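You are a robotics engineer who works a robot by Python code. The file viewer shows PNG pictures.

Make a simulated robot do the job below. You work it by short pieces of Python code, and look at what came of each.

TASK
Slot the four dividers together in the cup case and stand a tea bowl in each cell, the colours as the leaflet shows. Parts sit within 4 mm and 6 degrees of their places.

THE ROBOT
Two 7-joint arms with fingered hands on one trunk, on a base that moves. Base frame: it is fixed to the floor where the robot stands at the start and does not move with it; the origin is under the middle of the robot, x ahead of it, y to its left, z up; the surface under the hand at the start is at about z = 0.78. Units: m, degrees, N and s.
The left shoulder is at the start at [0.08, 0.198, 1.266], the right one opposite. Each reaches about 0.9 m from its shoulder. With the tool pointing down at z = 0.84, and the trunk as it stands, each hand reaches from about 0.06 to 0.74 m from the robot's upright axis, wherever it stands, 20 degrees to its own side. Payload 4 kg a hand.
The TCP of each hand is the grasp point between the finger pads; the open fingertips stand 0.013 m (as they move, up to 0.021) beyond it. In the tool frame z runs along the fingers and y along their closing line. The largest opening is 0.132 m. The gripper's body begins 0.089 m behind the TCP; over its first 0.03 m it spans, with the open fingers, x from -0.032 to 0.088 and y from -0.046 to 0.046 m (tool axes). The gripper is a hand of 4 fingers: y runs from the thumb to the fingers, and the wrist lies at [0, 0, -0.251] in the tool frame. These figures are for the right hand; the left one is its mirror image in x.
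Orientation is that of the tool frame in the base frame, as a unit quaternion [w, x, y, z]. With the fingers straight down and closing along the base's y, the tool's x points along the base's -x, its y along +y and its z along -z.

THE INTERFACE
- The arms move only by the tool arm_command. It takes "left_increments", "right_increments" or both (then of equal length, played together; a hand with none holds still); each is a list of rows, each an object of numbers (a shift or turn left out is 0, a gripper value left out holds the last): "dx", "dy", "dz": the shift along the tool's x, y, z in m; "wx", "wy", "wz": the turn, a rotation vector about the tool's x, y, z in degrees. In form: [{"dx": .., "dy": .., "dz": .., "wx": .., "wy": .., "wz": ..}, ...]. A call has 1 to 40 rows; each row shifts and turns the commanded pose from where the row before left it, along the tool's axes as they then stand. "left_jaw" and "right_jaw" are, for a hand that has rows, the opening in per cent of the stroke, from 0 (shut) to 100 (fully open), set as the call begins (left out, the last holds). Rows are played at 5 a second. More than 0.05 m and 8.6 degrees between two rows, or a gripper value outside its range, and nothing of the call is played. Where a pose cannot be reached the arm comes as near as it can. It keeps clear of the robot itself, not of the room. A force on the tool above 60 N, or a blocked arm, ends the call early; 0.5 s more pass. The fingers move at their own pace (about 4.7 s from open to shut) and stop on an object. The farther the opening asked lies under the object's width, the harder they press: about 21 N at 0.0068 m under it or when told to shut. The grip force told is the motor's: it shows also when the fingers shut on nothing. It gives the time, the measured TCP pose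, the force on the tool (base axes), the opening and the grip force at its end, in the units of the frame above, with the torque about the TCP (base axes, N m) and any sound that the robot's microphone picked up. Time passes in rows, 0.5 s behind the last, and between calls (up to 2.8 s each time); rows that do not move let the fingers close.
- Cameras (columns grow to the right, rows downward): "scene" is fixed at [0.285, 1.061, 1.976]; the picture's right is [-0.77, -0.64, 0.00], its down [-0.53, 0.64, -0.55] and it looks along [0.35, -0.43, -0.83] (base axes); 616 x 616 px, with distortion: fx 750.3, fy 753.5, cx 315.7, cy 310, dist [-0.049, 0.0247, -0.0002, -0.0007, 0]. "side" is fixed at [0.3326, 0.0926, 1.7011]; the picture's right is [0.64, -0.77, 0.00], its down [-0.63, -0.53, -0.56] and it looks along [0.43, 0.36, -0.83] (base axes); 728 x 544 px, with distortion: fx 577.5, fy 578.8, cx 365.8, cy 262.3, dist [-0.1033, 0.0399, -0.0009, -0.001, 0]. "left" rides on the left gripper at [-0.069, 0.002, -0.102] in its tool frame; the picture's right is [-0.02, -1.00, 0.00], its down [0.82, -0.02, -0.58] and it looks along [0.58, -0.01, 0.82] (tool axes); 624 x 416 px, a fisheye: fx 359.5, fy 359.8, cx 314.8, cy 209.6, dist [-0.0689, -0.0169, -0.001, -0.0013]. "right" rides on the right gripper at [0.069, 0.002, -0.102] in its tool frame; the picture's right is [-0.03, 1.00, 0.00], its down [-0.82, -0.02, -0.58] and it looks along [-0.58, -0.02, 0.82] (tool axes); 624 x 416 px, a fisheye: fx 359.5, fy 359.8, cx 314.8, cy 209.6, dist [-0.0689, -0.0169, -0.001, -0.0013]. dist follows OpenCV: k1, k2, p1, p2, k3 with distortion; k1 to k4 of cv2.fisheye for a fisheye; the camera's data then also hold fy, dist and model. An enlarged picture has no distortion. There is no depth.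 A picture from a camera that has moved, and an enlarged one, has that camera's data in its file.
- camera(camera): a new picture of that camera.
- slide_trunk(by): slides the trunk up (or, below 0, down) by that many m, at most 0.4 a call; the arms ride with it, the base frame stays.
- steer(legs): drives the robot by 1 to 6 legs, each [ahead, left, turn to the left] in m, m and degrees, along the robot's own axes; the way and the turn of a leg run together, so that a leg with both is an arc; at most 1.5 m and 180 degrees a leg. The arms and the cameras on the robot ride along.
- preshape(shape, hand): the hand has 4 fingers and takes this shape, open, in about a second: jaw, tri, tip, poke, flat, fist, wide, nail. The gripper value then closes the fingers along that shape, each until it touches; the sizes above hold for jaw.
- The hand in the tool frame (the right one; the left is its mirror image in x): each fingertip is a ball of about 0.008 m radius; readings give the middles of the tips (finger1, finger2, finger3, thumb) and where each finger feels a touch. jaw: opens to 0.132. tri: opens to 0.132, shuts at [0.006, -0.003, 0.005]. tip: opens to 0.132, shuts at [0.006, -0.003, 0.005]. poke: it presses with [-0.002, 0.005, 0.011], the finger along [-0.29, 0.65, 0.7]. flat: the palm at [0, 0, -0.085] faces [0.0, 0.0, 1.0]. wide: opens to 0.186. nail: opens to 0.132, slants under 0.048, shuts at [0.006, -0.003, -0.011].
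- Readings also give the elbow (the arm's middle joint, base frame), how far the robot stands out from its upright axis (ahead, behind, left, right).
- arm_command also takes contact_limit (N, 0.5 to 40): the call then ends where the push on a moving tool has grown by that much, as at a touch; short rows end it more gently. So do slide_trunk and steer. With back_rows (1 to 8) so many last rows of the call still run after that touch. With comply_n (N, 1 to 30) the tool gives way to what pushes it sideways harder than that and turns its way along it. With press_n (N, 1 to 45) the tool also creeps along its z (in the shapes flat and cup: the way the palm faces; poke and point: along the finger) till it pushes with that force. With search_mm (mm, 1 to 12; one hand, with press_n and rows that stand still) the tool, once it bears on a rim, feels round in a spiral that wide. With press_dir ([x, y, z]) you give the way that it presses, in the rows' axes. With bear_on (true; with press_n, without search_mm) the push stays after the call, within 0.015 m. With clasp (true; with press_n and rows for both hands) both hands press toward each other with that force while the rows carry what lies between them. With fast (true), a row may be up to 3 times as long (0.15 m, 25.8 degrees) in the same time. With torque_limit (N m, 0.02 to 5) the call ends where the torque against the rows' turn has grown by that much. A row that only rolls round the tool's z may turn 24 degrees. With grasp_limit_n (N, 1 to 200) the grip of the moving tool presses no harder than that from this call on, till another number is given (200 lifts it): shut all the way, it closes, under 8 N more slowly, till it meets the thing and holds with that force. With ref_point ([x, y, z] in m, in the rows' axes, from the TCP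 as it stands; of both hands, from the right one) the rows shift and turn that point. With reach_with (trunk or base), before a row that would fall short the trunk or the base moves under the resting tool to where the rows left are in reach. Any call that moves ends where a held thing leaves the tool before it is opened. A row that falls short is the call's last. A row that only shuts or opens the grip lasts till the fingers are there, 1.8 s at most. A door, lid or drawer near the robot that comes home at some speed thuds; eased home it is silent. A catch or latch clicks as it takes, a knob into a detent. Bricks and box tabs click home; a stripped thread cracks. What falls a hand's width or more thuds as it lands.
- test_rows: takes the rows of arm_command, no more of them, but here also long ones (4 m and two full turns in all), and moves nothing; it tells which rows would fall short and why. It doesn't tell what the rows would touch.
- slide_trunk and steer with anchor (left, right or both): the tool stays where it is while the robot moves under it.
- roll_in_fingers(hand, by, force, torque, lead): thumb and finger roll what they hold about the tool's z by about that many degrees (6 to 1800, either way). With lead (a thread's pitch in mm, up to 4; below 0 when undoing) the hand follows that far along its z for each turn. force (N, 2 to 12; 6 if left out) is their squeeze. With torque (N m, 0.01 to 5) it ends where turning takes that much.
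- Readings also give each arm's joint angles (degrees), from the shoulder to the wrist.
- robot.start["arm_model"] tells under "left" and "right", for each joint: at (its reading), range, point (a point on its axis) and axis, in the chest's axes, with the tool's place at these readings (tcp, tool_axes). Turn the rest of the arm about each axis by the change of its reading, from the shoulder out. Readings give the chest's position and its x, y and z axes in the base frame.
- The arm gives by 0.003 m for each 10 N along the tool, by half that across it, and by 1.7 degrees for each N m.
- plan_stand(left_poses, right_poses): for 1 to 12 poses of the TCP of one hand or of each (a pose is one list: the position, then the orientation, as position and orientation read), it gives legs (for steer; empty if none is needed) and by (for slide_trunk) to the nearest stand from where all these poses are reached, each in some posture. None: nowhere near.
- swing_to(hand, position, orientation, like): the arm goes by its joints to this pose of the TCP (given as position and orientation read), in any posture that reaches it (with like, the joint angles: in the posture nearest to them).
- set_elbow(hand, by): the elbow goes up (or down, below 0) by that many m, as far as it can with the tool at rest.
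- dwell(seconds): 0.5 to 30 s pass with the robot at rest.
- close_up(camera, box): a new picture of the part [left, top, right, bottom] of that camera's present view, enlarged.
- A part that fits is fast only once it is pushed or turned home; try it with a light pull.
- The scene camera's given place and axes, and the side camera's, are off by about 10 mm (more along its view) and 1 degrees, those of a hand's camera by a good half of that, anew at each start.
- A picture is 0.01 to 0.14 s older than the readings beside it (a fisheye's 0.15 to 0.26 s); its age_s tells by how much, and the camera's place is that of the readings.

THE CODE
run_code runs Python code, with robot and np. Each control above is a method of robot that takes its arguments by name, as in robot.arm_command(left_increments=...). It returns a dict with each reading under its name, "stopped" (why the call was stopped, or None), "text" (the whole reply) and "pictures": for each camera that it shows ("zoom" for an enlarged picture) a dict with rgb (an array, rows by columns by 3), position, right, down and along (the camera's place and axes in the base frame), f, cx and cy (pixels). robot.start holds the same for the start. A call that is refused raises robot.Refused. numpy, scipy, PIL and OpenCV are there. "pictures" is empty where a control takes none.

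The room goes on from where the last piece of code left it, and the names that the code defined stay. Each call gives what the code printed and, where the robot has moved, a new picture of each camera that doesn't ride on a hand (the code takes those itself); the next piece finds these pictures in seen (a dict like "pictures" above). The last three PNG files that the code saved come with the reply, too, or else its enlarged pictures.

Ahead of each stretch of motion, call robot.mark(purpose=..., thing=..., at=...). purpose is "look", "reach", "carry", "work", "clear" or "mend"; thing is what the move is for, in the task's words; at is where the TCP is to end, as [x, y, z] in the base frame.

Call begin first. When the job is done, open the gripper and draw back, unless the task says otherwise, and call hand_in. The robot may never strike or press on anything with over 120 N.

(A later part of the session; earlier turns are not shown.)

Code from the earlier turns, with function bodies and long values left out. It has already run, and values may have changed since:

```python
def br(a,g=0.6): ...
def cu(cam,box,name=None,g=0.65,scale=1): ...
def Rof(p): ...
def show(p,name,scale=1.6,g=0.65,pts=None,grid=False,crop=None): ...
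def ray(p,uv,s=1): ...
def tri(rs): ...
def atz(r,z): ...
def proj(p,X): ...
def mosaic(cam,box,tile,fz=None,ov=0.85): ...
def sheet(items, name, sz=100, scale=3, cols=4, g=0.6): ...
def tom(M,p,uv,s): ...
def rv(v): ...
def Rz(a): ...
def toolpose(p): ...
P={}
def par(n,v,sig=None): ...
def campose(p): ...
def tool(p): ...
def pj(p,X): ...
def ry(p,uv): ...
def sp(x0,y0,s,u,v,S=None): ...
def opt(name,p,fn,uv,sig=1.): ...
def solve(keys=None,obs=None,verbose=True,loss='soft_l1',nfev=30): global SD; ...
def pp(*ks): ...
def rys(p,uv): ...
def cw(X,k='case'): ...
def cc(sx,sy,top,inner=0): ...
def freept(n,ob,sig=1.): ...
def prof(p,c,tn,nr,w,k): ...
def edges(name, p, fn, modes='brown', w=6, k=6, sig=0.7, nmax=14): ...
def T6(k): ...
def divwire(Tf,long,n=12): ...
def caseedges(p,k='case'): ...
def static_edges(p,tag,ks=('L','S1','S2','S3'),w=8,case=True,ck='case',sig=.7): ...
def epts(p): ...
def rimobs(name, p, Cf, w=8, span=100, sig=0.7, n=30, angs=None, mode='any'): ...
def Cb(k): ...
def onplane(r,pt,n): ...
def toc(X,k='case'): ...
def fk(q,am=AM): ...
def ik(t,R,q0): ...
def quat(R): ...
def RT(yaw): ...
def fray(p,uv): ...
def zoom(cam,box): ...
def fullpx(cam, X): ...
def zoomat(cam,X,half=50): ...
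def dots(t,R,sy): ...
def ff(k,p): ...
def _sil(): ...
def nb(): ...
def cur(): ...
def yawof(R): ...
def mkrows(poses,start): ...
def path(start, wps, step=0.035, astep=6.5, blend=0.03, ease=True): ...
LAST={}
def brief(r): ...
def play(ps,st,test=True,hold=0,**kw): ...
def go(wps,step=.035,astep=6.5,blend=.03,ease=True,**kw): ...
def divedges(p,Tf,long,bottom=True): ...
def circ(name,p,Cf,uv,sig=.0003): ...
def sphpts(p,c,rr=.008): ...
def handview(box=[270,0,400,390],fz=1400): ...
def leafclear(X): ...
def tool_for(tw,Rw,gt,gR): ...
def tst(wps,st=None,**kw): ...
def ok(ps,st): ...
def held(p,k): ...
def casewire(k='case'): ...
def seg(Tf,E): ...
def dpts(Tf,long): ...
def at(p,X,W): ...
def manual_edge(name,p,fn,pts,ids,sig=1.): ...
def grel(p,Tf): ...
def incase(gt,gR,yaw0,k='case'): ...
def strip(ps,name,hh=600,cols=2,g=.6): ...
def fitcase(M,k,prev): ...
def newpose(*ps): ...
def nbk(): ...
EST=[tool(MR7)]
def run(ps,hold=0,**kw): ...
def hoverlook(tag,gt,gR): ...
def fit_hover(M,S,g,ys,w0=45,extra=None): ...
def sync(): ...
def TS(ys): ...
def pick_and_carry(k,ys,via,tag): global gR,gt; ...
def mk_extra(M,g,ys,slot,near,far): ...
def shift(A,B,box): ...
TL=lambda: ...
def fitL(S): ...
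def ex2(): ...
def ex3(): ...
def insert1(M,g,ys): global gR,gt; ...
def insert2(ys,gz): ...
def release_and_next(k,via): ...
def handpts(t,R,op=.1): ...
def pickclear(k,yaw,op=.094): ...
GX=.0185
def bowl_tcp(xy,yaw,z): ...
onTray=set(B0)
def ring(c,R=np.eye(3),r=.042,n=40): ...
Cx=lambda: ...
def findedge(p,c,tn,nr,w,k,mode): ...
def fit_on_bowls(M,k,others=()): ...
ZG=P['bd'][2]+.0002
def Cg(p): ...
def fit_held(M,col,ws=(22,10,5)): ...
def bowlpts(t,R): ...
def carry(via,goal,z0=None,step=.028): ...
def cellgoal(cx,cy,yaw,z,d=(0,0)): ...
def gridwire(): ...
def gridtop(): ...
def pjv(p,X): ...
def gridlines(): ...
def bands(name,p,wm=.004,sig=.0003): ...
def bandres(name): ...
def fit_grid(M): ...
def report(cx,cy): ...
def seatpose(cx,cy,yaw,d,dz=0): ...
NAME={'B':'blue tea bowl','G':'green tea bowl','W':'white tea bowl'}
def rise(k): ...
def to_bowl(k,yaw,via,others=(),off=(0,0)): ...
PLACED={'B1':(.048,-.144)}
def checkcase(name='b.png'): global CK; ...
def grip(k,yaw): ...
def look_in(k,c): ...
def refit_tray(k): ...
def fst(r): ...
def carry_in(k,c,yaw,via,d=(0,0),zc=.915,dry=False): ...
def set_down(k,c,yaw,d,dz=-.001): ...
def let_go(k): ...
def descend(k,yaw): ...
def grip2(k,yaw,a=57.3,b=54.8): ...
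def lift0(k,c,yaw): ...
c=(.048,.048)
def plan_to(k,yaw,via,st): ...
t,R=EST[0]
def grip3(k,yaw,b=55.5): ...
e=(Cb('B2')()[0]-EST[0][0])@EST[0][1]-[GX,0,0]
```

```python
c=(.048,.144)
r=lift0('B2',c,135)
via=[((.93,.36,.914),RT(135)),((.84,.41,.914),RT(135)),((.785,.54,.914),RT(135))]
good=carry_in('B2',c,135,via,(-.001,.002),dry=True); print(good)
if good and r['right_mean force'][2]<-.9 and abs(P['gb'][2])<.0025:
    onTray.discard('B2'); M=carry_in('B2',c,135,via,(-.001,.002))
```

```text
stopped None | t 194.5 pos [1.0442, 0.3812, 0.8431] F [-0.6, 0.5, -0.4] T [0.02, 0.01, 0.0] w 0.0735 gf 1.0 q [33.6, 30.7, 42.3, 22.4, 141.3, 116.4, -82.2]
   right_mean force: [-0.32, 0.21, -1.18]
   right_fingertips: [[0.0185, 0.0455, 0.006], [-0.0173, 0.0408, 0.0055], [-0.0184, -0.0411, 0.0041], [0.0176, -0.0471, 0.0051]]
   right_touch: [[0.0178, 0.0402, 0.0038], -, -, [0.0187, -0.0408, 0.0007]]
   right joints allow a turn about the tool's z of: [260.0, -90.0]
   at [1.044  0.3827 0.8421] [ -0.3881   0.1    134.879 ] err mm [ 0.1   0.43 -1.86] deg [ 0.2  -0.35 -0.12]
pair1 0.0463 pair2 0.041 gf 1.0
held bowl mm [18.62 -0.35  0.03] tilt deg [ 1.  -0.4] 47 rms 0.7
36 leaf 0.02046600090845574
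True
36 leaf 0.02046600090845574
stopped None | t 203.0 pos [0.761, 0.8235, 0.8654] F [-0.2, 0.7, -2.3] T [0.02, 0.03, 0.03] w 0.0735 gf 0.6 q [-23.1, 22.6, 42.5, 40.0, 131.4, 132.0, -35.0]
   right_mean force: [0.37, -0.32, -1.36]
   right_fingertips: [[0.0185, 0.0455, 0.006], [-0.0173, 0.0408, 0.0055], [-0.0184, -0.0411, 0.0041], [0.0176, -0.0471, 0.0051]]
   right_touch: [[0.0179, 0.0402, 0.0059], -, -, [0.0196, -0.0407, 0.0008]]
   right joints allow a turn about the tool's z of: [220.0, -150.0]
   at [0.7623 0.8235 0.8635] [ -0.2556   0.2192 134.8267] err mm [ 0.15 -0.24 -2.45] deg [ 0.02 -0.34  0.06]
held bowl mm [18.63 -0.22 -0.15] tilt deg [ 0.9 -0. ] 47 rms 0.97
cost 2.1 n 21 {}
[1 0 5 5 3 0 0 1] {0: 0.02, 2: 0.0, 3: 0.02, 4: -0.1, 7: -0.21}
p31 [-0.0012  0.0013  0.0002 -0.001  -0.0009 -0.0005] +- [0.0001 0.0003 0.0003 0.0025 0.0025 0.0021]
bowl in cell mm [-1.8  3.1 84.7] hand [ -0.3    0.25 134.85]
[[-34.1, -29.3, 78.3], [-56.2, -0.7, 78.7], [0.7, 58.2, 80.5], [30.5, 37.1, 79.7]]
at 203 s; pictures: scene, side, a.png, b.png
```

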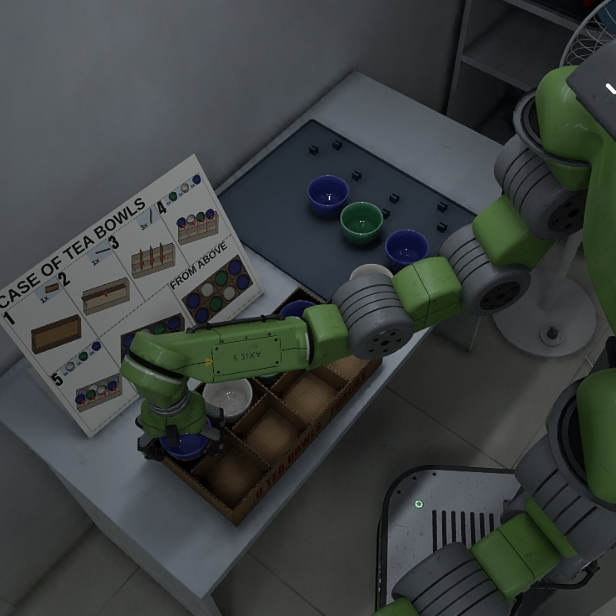

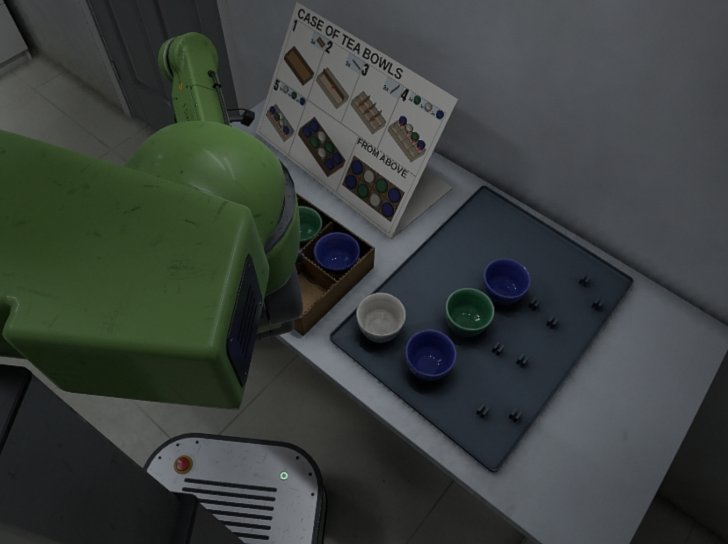

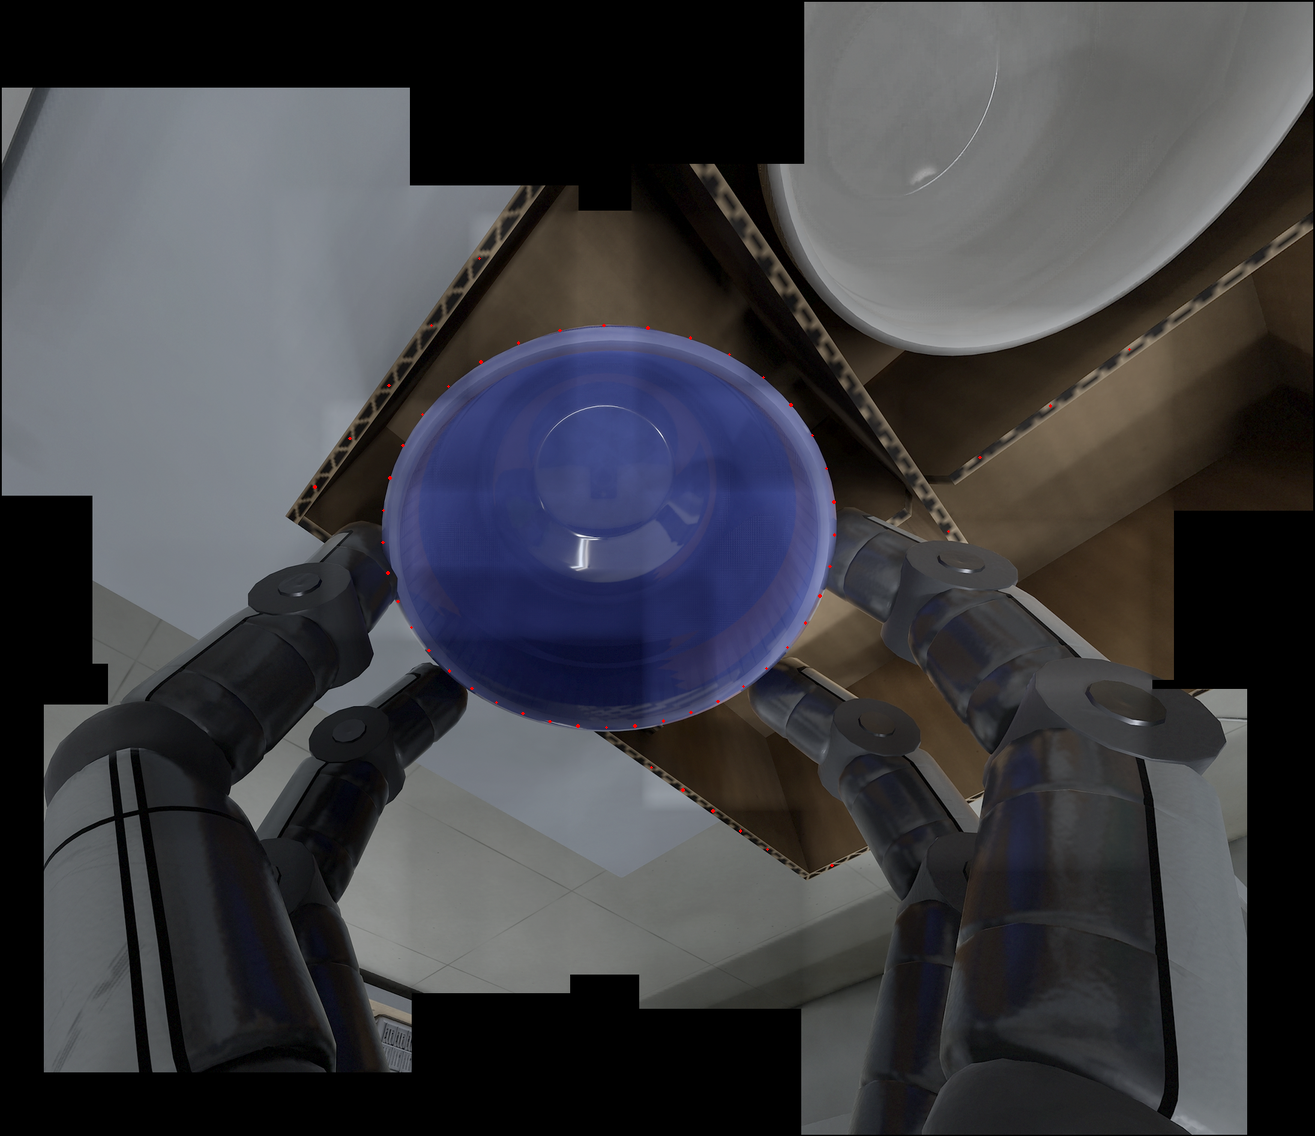

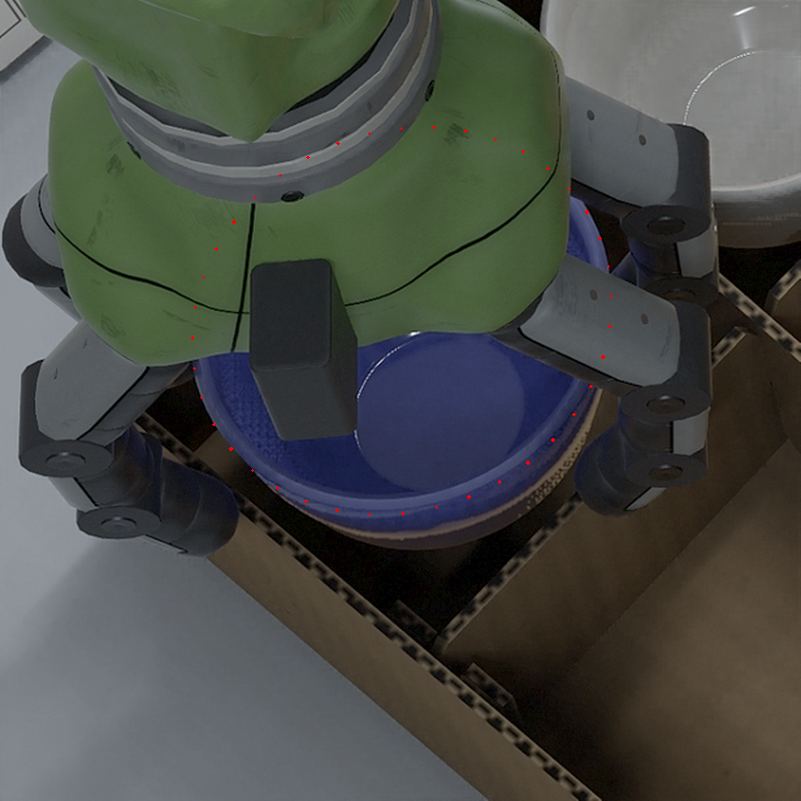

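```python
r=set_down('B2',c,135,(-.0013,.0017)); fst(r)
z2=zoomat('scene',EST[0][0]); show(z2,'b.png',1.2)
z=zoom('right',[190,0,470,280]); fit_held(z,'B',(8,4)); show(z,'a.png',1)
```

```text
stopped stopped in row 9 (right hand): the force on the tool changed by as much as was asked; the commanded pose now lies on the row's line, as far along as the tool got | t 205.3 pos [0.7617, 0.8217, 0.8429] F [-1.0, 1.1, -1.9] T [-0.04, 0.0, 0.03] w 0.0736 gf 0.7 q [-22.9, 23.2, 38.8, 40.4, 133.9, 128.4, -32.3]
   right_fingertips: [[0.0178, 0.046, 0.0053], [-0.0178, 0.0419, 0.0042], [-0.0173, -0.0418, 0.0047], [0.0176, -0.0471, 0.0051]]
   right_touch: [[0.0178, 0.0396, 0.0038], -, [-0.0126, -0.0369, 0.0042], [0.0185, -0.0418, 0.0009]]
   right joints allow a turn about the tool's z of: [210.0, -150.0]
   stopped in row 9 (right hand): the force on the tool changed by as much as was asked; the commanded pose now lies on the row's line, as far along as the tool got
   at [0.7624 0.8214 0.8415] [  0.2482   0.244  134.3967] err mm [ 0.83 -2.02  3.84] deg [-0.35  0.01 -0.22]
pair1 0.0466 pair2 0.0418 gf 0.7
held bowl mm [18.54 -0.17 -0.04] tilt deg [ 1.2 -0.6] 46 rms 0.61
at 205 s; pictures: scene, side, b.png, a.png
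```

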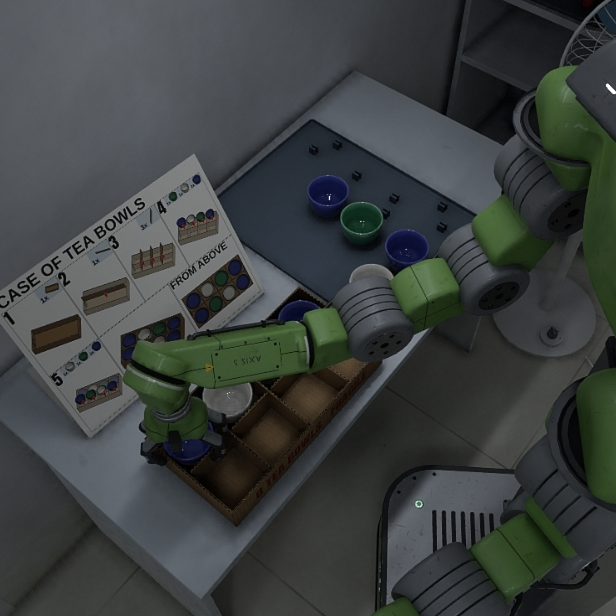

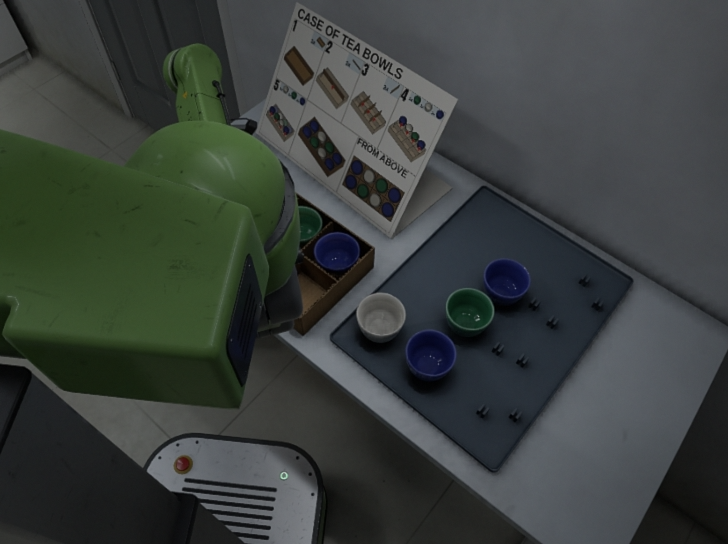

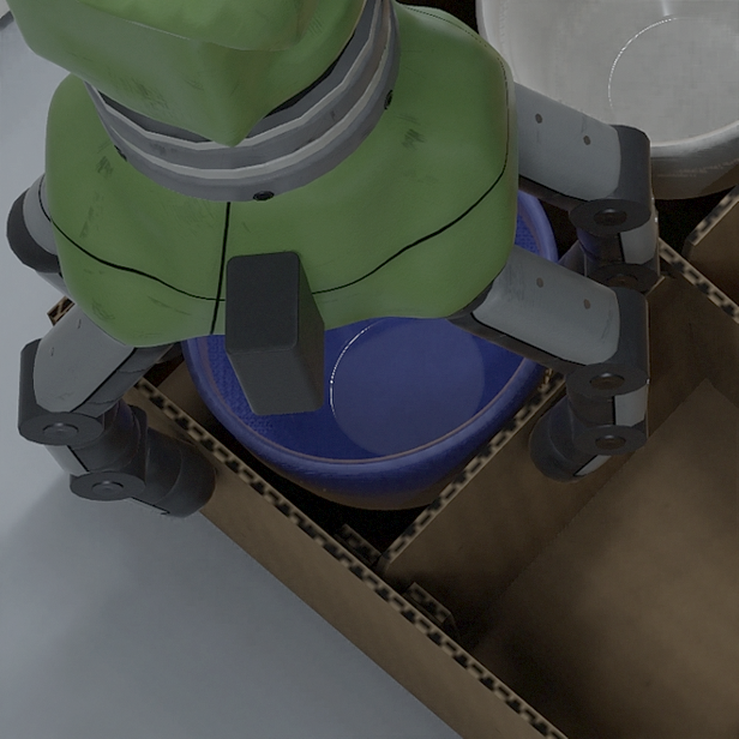

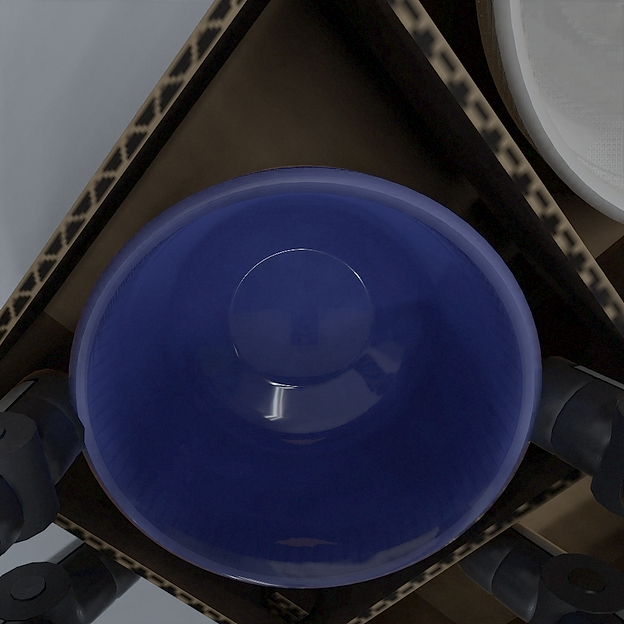

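```python
M=look_in('B2',c)
```

```text
held bowl mm [18.55 -0.18 -0.19] tilt deg [ 1.2 -0.3] 44 rms 0.89
cost 1.9 n 22 {}
[1 0 3 8 4 0 0 0] {0: 0.21, 2: 0.03, 3: -0.02, 4: -0.04}
p32 [-0.0003  0.0004 -0.0003 -0.0009 -0.003  -0.0017] +- [0.0002 0.0003 0.0003 0.0025 0.0021 0.0019]
bowl in cell mm [-0.9  0.1 62.3] hand [  0.18   0.31 134.34]
[[-34.2, -31.9, 56.9], [-56.4, -3.7, 57.8], [3.4, 54.8, 57.1], [31.8, 33.7, 56.8]]
at 205 s; pictures: a.png, b.png
```

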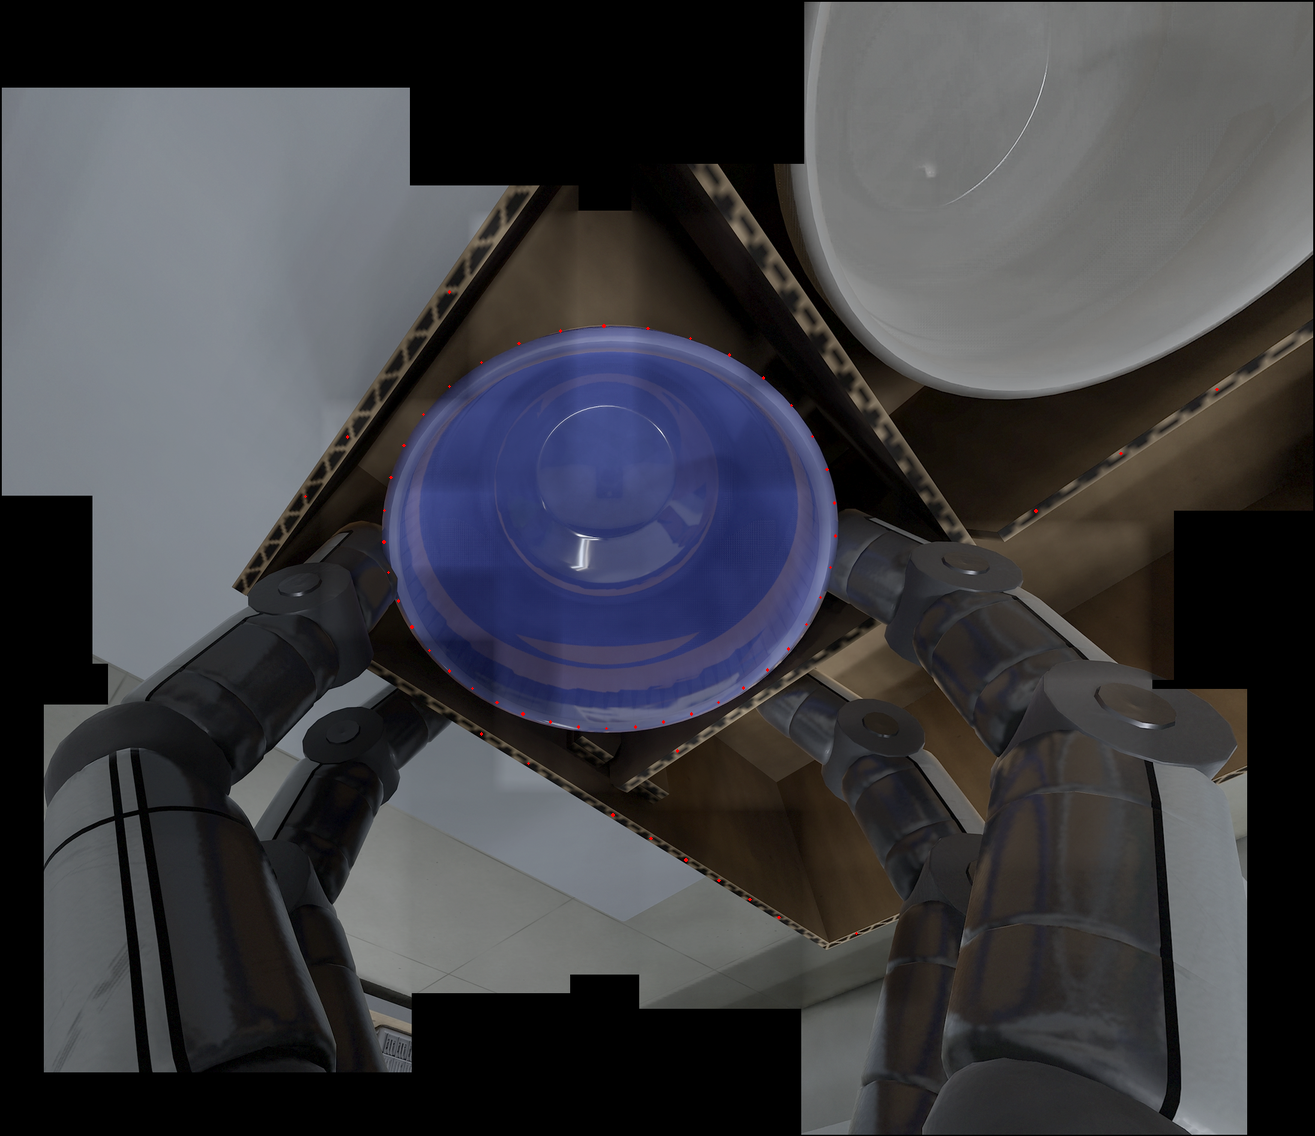

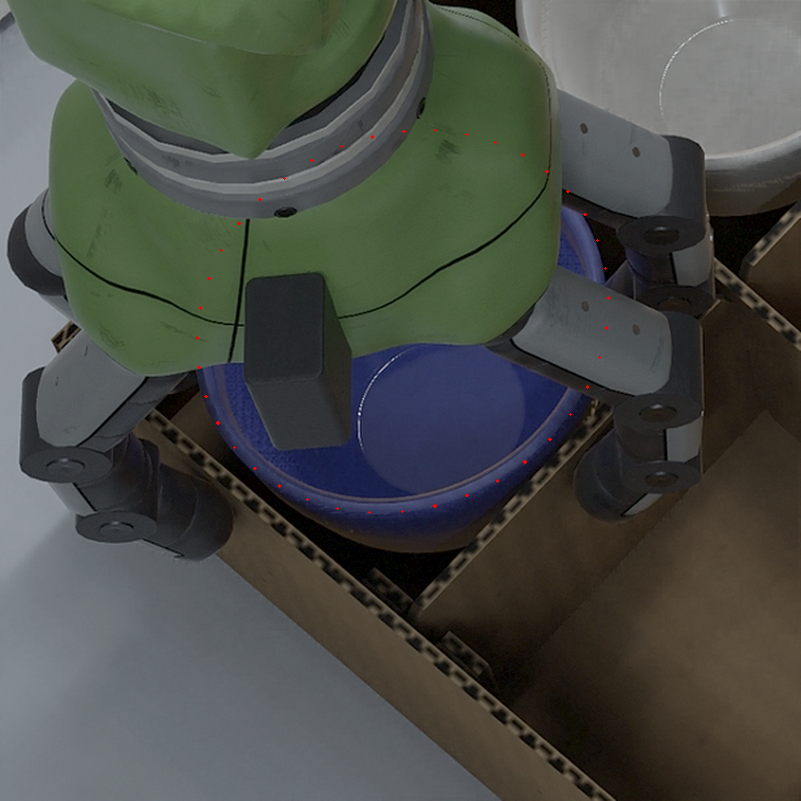

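```python
t,R=EST[0]
r=run([(t+[0,.0004,-.0013],R),(t+[0,.0007,-.0025],R),(t+[0,.0008,-.0035],R)],hold=4,contact_limit=5); fst(r)
z=zoom('right',[190,0,470,280]); fit_held(z,'B',(8,4)); show(z,'a.png',.6)
if r['right_mean force'][2]>-.45:
    robot.mark(purpose="clear",thing=NAME['B'],at=[float(EST[0][0][0]),float(EST[0][0][1]),.872])
    let_go('B2'); PLACED['B2']=c
    for yw in (135,150,160,170):
        ps=plan_to('B4',yw,[((.81,.50,.885),RT((135+yw)/2))],sync())
```

```text
stopped None | t 207.2 pos [0.763, 0.8215, 0.8394] F [0.4, -0.5, -1.0] T [0.04, -0.01, -0.01] w 0.0738 gf 1.4 q [-22.9, 23.5, 38.1, 40.4, 134.4, 127.6, -31.8]
   right_mean force: [-0.45, 0.42, -0.12]
   right_fingertips: [[0.0178, 0.046, 0.0053], [-0.0178, 0.0419, 0.0042], [-0.0173, -0.0418, 0.0047], [0.0176, -0.0471, 0.0051]]
   right_touch: [[0.0178, 0.0401, 0.0043], [-0.0133, 0.0362, 0.0063], [-0.013, -0.0365, 0.0048], [0.0186, -0.0408, 0.0004]]
   right joints allow a turn about the tool's z of: [210.0, -150.0]
   at [0.7631 0.8222 0.8373] [  0.2226   0.2873 134.3319] err mm [ 0.95 -0.39 -0.36] deg [-0.01  0.04 -0.01]
pair1 0.0466 pair2 0.0418 gf 1.4
held bowl mm [18.48 -0.05  0.14] tilt deg [ 0.8 -1. ] 46 rms 0.58
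stopped None | t 208.2 pos [0.7631, 0.8214, 0.8394] F [-0.1, 0.3, -0.6] T [0.04, -0.02, -0.01] w 0.0768 gf 0.2 q [-22.9, 23.5, 38.1, 40.4, 134.4, 127.6, -31.8]
   right_mean force: [-0.32, 0.01, -0.33]
   right_fingertips: [[0.0179, 0.048, 0.0053], [-0.0178, 0.0431, 0.0048], [-0.0178, -0.044, 0.0045], [0.0171, -0.0478, 0.0051]]
   right_touch: [[0.0163, 0.047, 0.0013], -, -, -]
   right joints allow a turn about the tool's z of: [210.0, -150.0]
pair1 0.0479 pair2 0.0436 gf 0.2
stopped None | t 208.8 pos [0.7633, 0.8215, 0.8395] F [-0.3, 0.0, 0.7] T [-0.01, 0.0, 0.01] w 0.0792 gf 0.2 q [-22.9, 23.5, 38.1, 40.3, 134.4, 127.6, -31.9]
   right_mean force: [0.06, -0.26, -0.05]
   right_fingertips: [[0.018, 0.0489, 0.005], [-0.0182, 0.0468, 0.0051], [-0.0187, -0.0454, 0.0046], [0.0176, -0.05, 0.0056]]
   right_touch: [[0.0135, 0.06, -0.004], -, -, -]
   right joints allow a turn about the tool's z of: [210.0, -150.0]
pair1 0.0494 pair2 0.0461 gf 0.2
22 leaf 0.03378305718520622 wall 0.15748349307655518 pick -0.007674774372675754 ok True
22 leaf 0.03403922476521219 wall 0.14943452005979085 pick 0.008764759703157689 ok True
22 leaf 0.036794059275906094 wall 0.14669499175097478 pick 0.020516369103422735 ok True
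22 leaf 0.04101792271479764 wall 0.14616321124733433 pick 0.03227061586295285 ok True
at 209 s; pictures: scene, side, a.png
```

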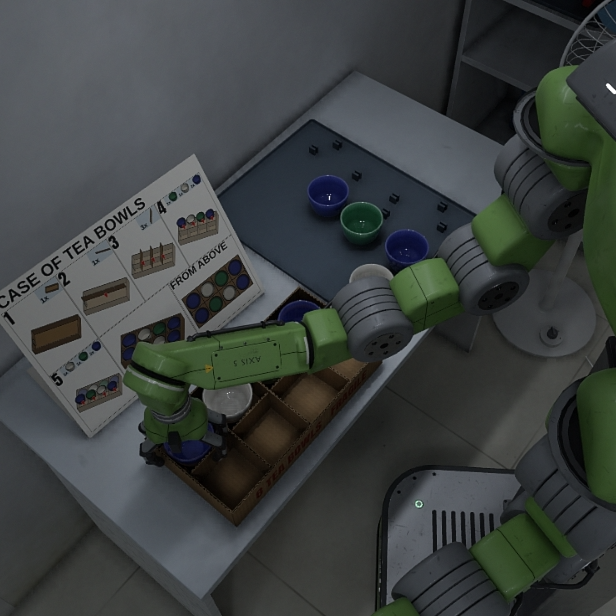

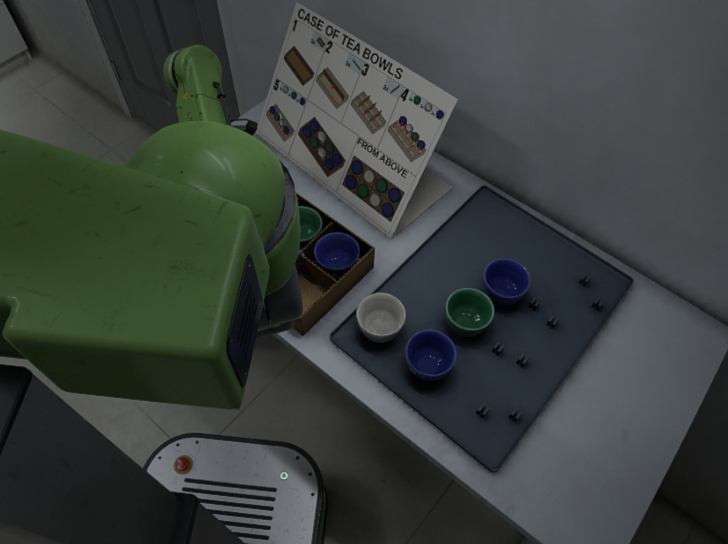

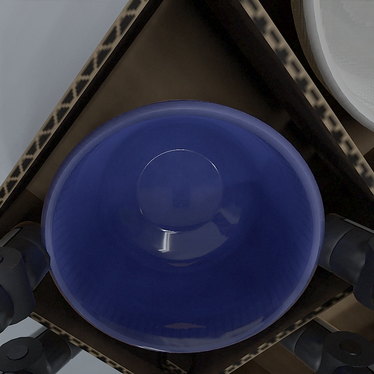

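```python
st=sync()
def coarse(k,py,c,yaw,via=()):
    a=bowl_tcp(P[k],py,.868); g=bowl_tcp(P[k],py,ZG); u=bowl_tcp(P[k],py,.915)
    return [a,g,u]+list(via)+[cellgoal(*c,yaw,.912),cellgoal(*c,yaw,.838),cellgoal(*c,yaw,.88)]
jobs=[('B4',160,(-.048,-.144),135),('W1',120,(-.048,-.048),135),('G2',160,(-.048,.048),135),('B3',135,(-.048,.144),135)]
for dz in (0,.04,.08,.12):
    for j in jobs:
        ps=[(st[0]+[0,0,.04],st[1]),(np.array([.83,.5,.88]),RT(135))]+coarse(*j)
        ps=[(t-[0,0,dz],R) for t,R in ps]
        tx=robot.test_rows(right_increments=mkrows(ps,st))['text']
        print(dz,j[0],tx[:330].replace('\n',' '))
```

```text
0 B4 right hand would fall short: row 6, 7, 8 (row 6: the arm would meet the robot's body; short by 0.205 m and 14.0 degrees; another posture of the arm reaches the last pose; with reach_with the robot looks for a place from which the rows are in reach) right fingertips at the last pose, as now bent (base frame): [[0.642, 0.486, 0.87
0 W1 right hand would fall short: row 3, 4, 5, 6, 7 (row 3: the arm would meet the robot's body; short by 0.076 m and 8.0 degrees; another posture of the arm reaches the last pose; with reach_with the robot looks for a place from which the rows are in reach) right fingertips at the last pose, as now bent (base frame): [[0.643, 0.582,
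0 G2 right hand would fall short: row 6, 7, 8 (row 6: the arm would meet the robot's body; short by 0.449 m and 24.0 degrees; another posture of the arm reaches the last pose; with reach_with the robot looks for a place from which the rows are in reach) right fingertips at the last pose, as now bent (base frame): [[0.643, 0.678, 0.87
0 B3 right hand would fall short: row 3, 4, 5, 6, 7 (row 3: the arm would meet the robot's body; short by 0.149 m and 0.0 degrees; another posture of the arm reaches the last pose; with reach_with the robot looks for a place from which the rows are in reach) right fingertips at the last pose, as now bent (base frame): [[0.643, 0.774,
0.04 B4 right hand would fall short: row 6, 7 (row 6: the arm would meet the robot's body; short by 0.148 m and 10.0 degrees; another posture of the arm reaches the last pose; with reach_with the robot looks for a place from which the rows are in reach) right fingertips at the last pose, as now bent (base frame): [[0.642, 0.487, 0.834],
0.04 W1 right hand would fall short: row 5, 6, 7 (row 5: the arm would meet the robot's body; short by 0.035 m and 0.0 degrees; another posture of the arm reaches the last pose; with reach_with the robot looks for a place from which the rows are in reach) right fingertips at the last pose, as now bent (base frame): [[0.643, 0.583, 0.834
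0.04 G2 right hand would fall short: row 6, 7 (row 6: the arm would meet the robot's body; short by 0.273 m and 15.0 degrees; another posture of the arm reaches the last pose; with reach_with the robot looks for a place from which the rows are in reach) right fingertips at the last pose, as now bent (base frame): [[0.643, 0.679, 0.835],
0.04 B3 right hand would fall short: row 3, 6, 7, 8 (row 3: the arm would meet the robot's body; short by 0.075 m and 0.0 degrees; another posture of the arm reaches the last pose; with reach_with the robot looks for a place from which the rows are in reach) right fingertips at the last pose, as now bent (base frame): [[0.643, 0.775, 0.
0.08 B4 every row is in reach right fingertips at the last pose, as now bent (base frame): [[0.642, 0.487, 0.794], [0.619, 0.515, 0.794], [0.685, 0.58, 0.794], [0.713, 0.558, 0.794]]
0.08 W1 every row is in reach right fingertips at the last pose, as now bent (base frame): [[0.642, 0.583, 0.794], [0.62, 0.611, 0.795], [0.685, 0.676, 0.795], [0.713, 0.654, 0.795]]
0.08 G2 every row is in reach right fingertips at the last pose, as now bent (base frame): [[0.643, 0.679, 0.795], [0.62, 0.707, 0.795], [0.685, 0.772, 0.795], [0.713, 0.75, 0.795]]
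0.08 B3 right hand would fall short: row 6, 7, 8 (row 6: the arm would meet the robot's body; short by 0.506 m and 0.0 degrees; another posture of the arm reaches the last pose; with reach_with the robot looks for a place from which the rows are in reach) right fingertips at the last pose, as now bent (base frame): [[0.643, 0.775, 0.795
0.12 B4 every row is in reach right fingertips at the last pose, as now bent (base frame): [[0.642, 0.487, 0.754], [0.619, 0.515, 0.754], [0.685, 0.58, 0.754], [0.713, 0.558, 0.754]]
0.12 W1 every row is in reach right fingertips at the last pose, as now bent (base frame): [[0.642, 0.583, 0.754], [0.62, 0.611, 0.755], [0.685, 0.676, 0.755], [0.713, 0.654, 0.755]]
0.12 G2 every row is in reach right fingertips at the last pose, as now bent (base frame): [[0.643, 0.679, 0.755], [0.62, 0.707, 0.755], [0.685, 0.772, 0.755], [0.713, 0.75, 0.755]]
0.12 B3 every row is in reach right fingertips at the last pose, as now bent (base frame): [[0.643, 0.775, 0.755], [0.62, 0.803, 0.756], [0.685, 0.868, 0.756], [0.714, 0.846, 0.756]]
at 209 s; pictures: scene, side
```

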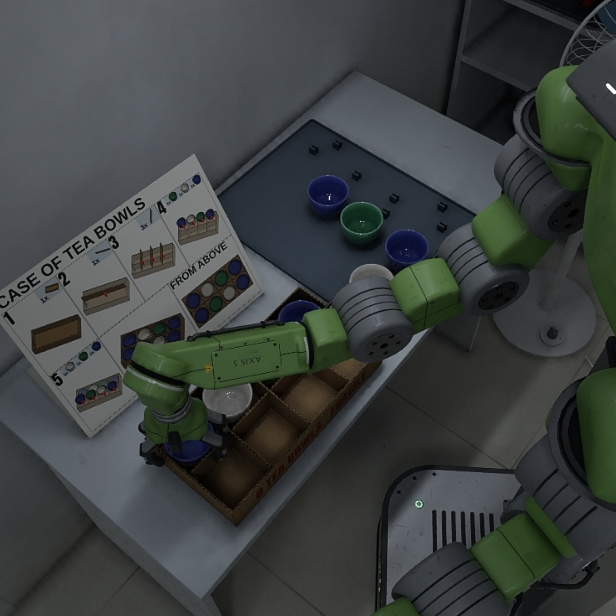

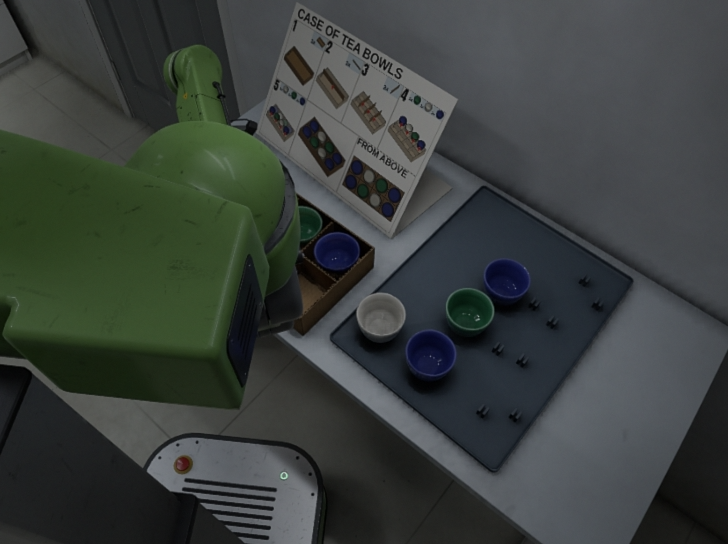

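```python
t,R=sync()
robot.mark(purpose="clear",thing=NAME['B'],at=[float(t[0]),float(t[1]),float(t[2]+.12)])
r=robot.slide_trunk(by=.12); LAST['r']=r; brief(r); print(sync()[0], r['left_position'])
st=EST[0]
for j in jobs:
    ps=[(np.array([.82,.5,.91]),RT(145))]+coarse(*j)
    print(j[0],robot.test_rows(right_increments=mkrows(ps,st))['text'][:120].replace('\n',' '))
```

```text
stopped None | t 210.8 pos [0.7622, 0.8229, 0.9574] F [0.0, -0.1, -0.7] T [-0.02, 0.0, -0.02] w 0.0821 gf 0.0 q [-22.9, 23.4, 38.4, 40.0, 134.4, 127.6, -31.8]
   right_fingertips: [[0.018, 0.0489, 0.005], [-0.0185, 0.0489, 0.0051], [-0.0182, -0.0495, 0.005], [0.0181, -0.0494, 0.0049]]
[0.7622 0.8225 0.9573] [0.3868, 1.1095, 1.1152]
B4 every row is in reach right fingertips at the last pose, as now bent (base frame): [[0.643, 0.486, 0.875], [0.618, 0.512
W1 every row is in reach right fingertips at the last pose, as now bent (base frame): [[0.643, 0.582, 0.875], [0.618, 0.608
G2 every row is in reach right fingertips at the last pose, as now bent (base frame): [[0.644, 0.678, 0.876], [0.619, 0.704
B3 every row is in reach right fingertips at the last pose, as now bent (base frame): [[0.644, 0.774, 0.876], [0.619, 0.8,
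at 211 s; pictures: scene, side
```

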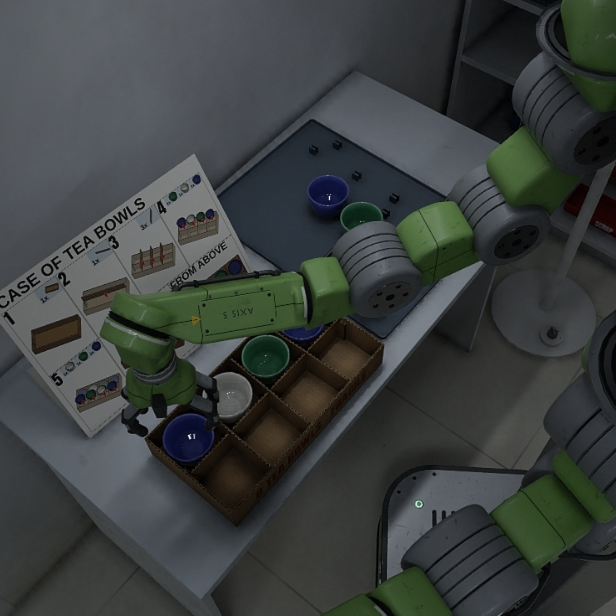

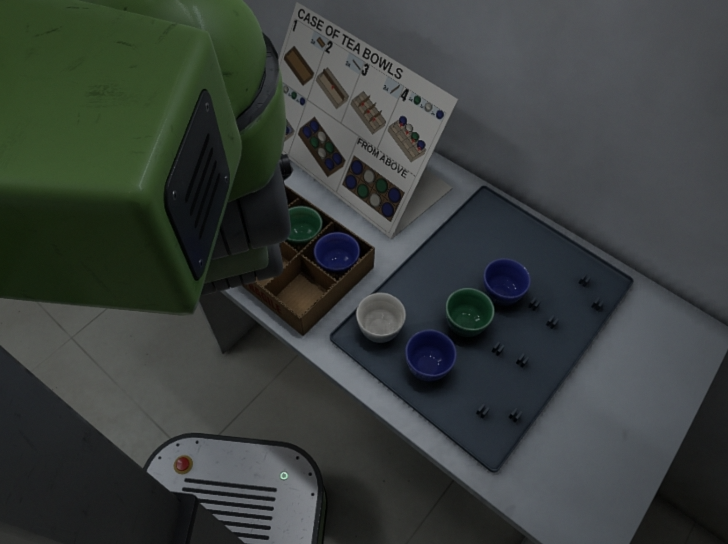

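```python
M=to_bowl('B4',160,[((.82,.47,.903),RT(150))],others=())
S=checkcase()
```

```text
19 leaf 0.04484500756275247 wall 0.146694991750975 pick 0.020516369103422735
stopped None | t 215.9 pos [0.914, 0.2563, 0.8673] F [0.7, -0.4, 0.2] T [-0.01, 0.0, 0.01] w 0.0934 gf 0.1 q [49.1, -2.2, 52.2, 43.4, 142.1, 114.8, -122.1]
   right_mean force: [0.19, 0.11, -0.1]
   right_fingertips: [[0.018, 0.0553, 0.0046], [-0.0175, 0.0543, 0.0051], [-0.0184, -0.055, 0.0052], [0.018, -0.0551, 0.0043]]
   right joints allow a turn about the tool's z of: [300.0, -50.0]
   at [0.9156 0.2571 0.8663] [ -0.0435  -0.4006 160.1417] err mm [ 2.38  0.27 -1.71] deg [0.18 0.36 0.14]
cost 5.3 n 54 {}
[48]
p33 [-0.0006 -0.001   0.0001 -0.0006  0.     -0.0001] +- [0.0001 0.0001 0.0001 0.0026 0.0026 0.003 ]
tool [0.915  0.2561 0.8664] [ -0.0103  -0.3912 160.1333] bowl in tool [16.7438 -0.0588 26.5252]
case8 [ 0.7272  0.6649  0.7792 -0.0067] moved mm [ 0.0309 -0.0273 -0.0005 -0.0387] rms 0.6755119028142796 71
grid [  0.1 -98.2  32.   -1.8 -43.9  95.1 -40.4]
B1 off mm [1.4 0.7] n 40 med 0.51
G1 off mm [ 2.1 -0.5] n 40 med 0.7
W2 off mm [ 2.2 -0.1] n 40 med 1.27
B2 off mm [-1.7  0.9] n 39 med 0.66
at 216 s; pictures: scene, side, a.png, b.png
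```

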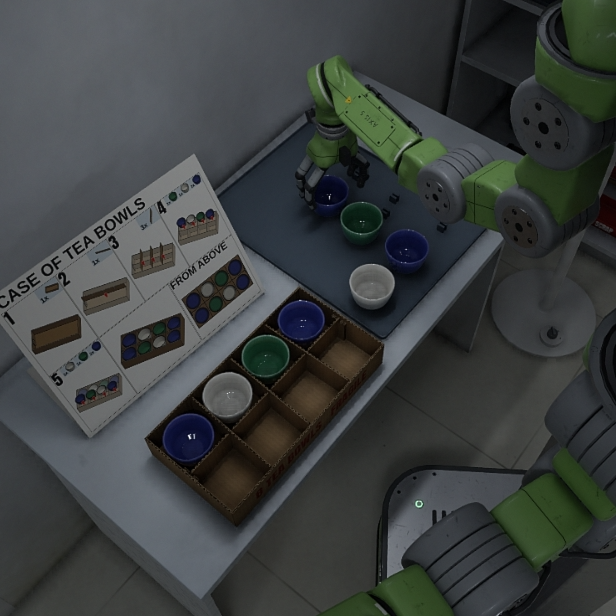

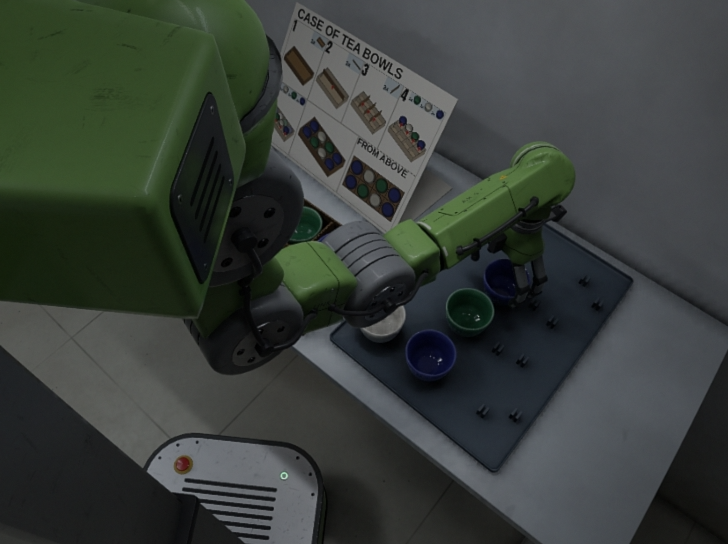

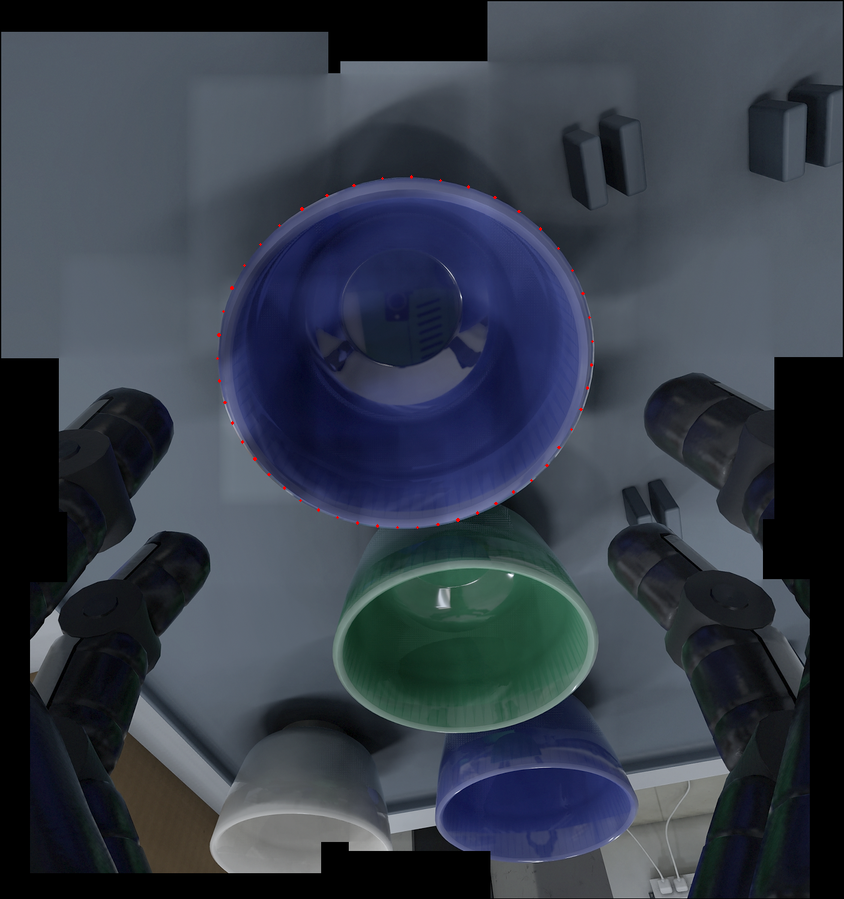

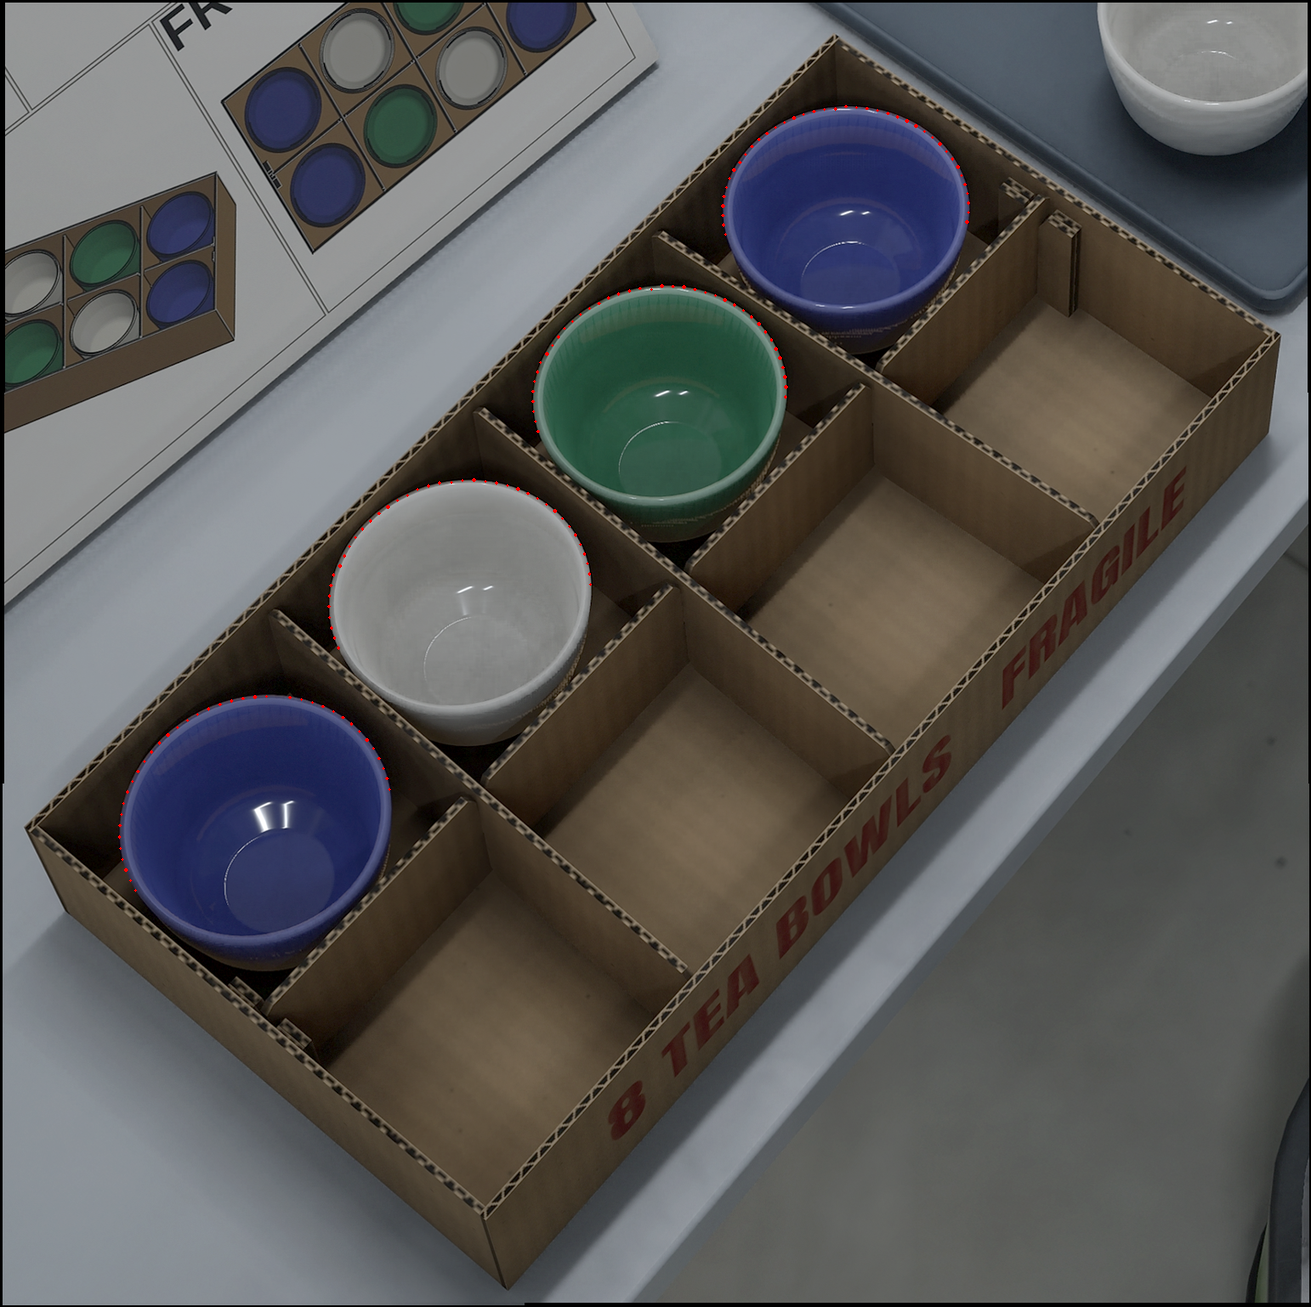

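```python
r=descend('B4',160)
e=(Cb('B4')()[0]-EST[0][0])@EST[0][1]-[GX,0,0]
if np.abs(e).max()<.003: r=grip3('B4',160,55.3)
```

```text
stopped None | t 218.0 pos [0.9135, 0.2588, 0.8398] F [-0.8, -0.4, 0.4] T [0.02, -0.01, 0.01] w 0.0934 gf 0.1 q [49.1, -1.7, 48.2, 43.7, 145.1, 109.2, -119.2]
   right_mean force: [-0.26, -0.02, 0.31]
   right_fingertips: [[0.018, 0.0553, 0.0046], [-0.0175, 0.0543, 0.0051], [-0.0184, -0.055, 0.0052], [0.018, -0.0551, 0.0043]]
   right joints allow a turn about the tool's z of: [290.0, -50.0]
   at [0.9133 0.2579 0.839 ] [ -0.1716   0.283  160.1553] err mm [-0.01  1.05 -0.99] deg [ 0.06 -0.32  0.16]
cost 14.8 n 51 {}
[45]
p34 [ 0.0002  0.0006  0.0006 -0.0019 -0.0003  0.0001] +- [0.0001 0.0001 0.0001 0.0027 0.0025 0.003 ]
tool [0.9134 0.2585 0.8396] [ -0.0765   0.337  160.1615] bowl in tool [18.9144  1.6894 -0.072 ]
stopped None | t 220.9 pos [0.9121, 0.2566, 0.8401] F [-0.7, -0.1, 0.2] T [-0.01, 0.0, 0.0] w 0.0733 gf 1.6 q [49.2, -1.4, 48.2, 43.3, 144.7, 109.8, -119.3]
   right_mean force: [-0.11, -0.38, -0.05]
   right_fingertips: [[0.0175, 0.0458, 0.0047], [-0.0174, 0.0408, 0.0048], [-0.017, -0.0405, 0.004], [0.0182, -0.0478, 0.0055]]
   right_touch: [[0.0195, 0.0396, 0.0041], -, -, [0.0174, -0.0416, 0.0005]]
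   right joints allow a turn about the tool's z of: [290.0, -50.0]
   at [0.9128 0.2565 0.8403] [  0.07    -0.1827 159.9211] err mm [-0.43 -0.41  0.36] deg [-0.    0.2  -0.08]
pair1 0.0468 pair2 0.0407 gf 1.6
held bowl mm [19.44 -0.51  1.06] tilt deg [ 0.1 -0.9] 48 rms 0.85
at 221 s; pictures: scene, side, a.png
```

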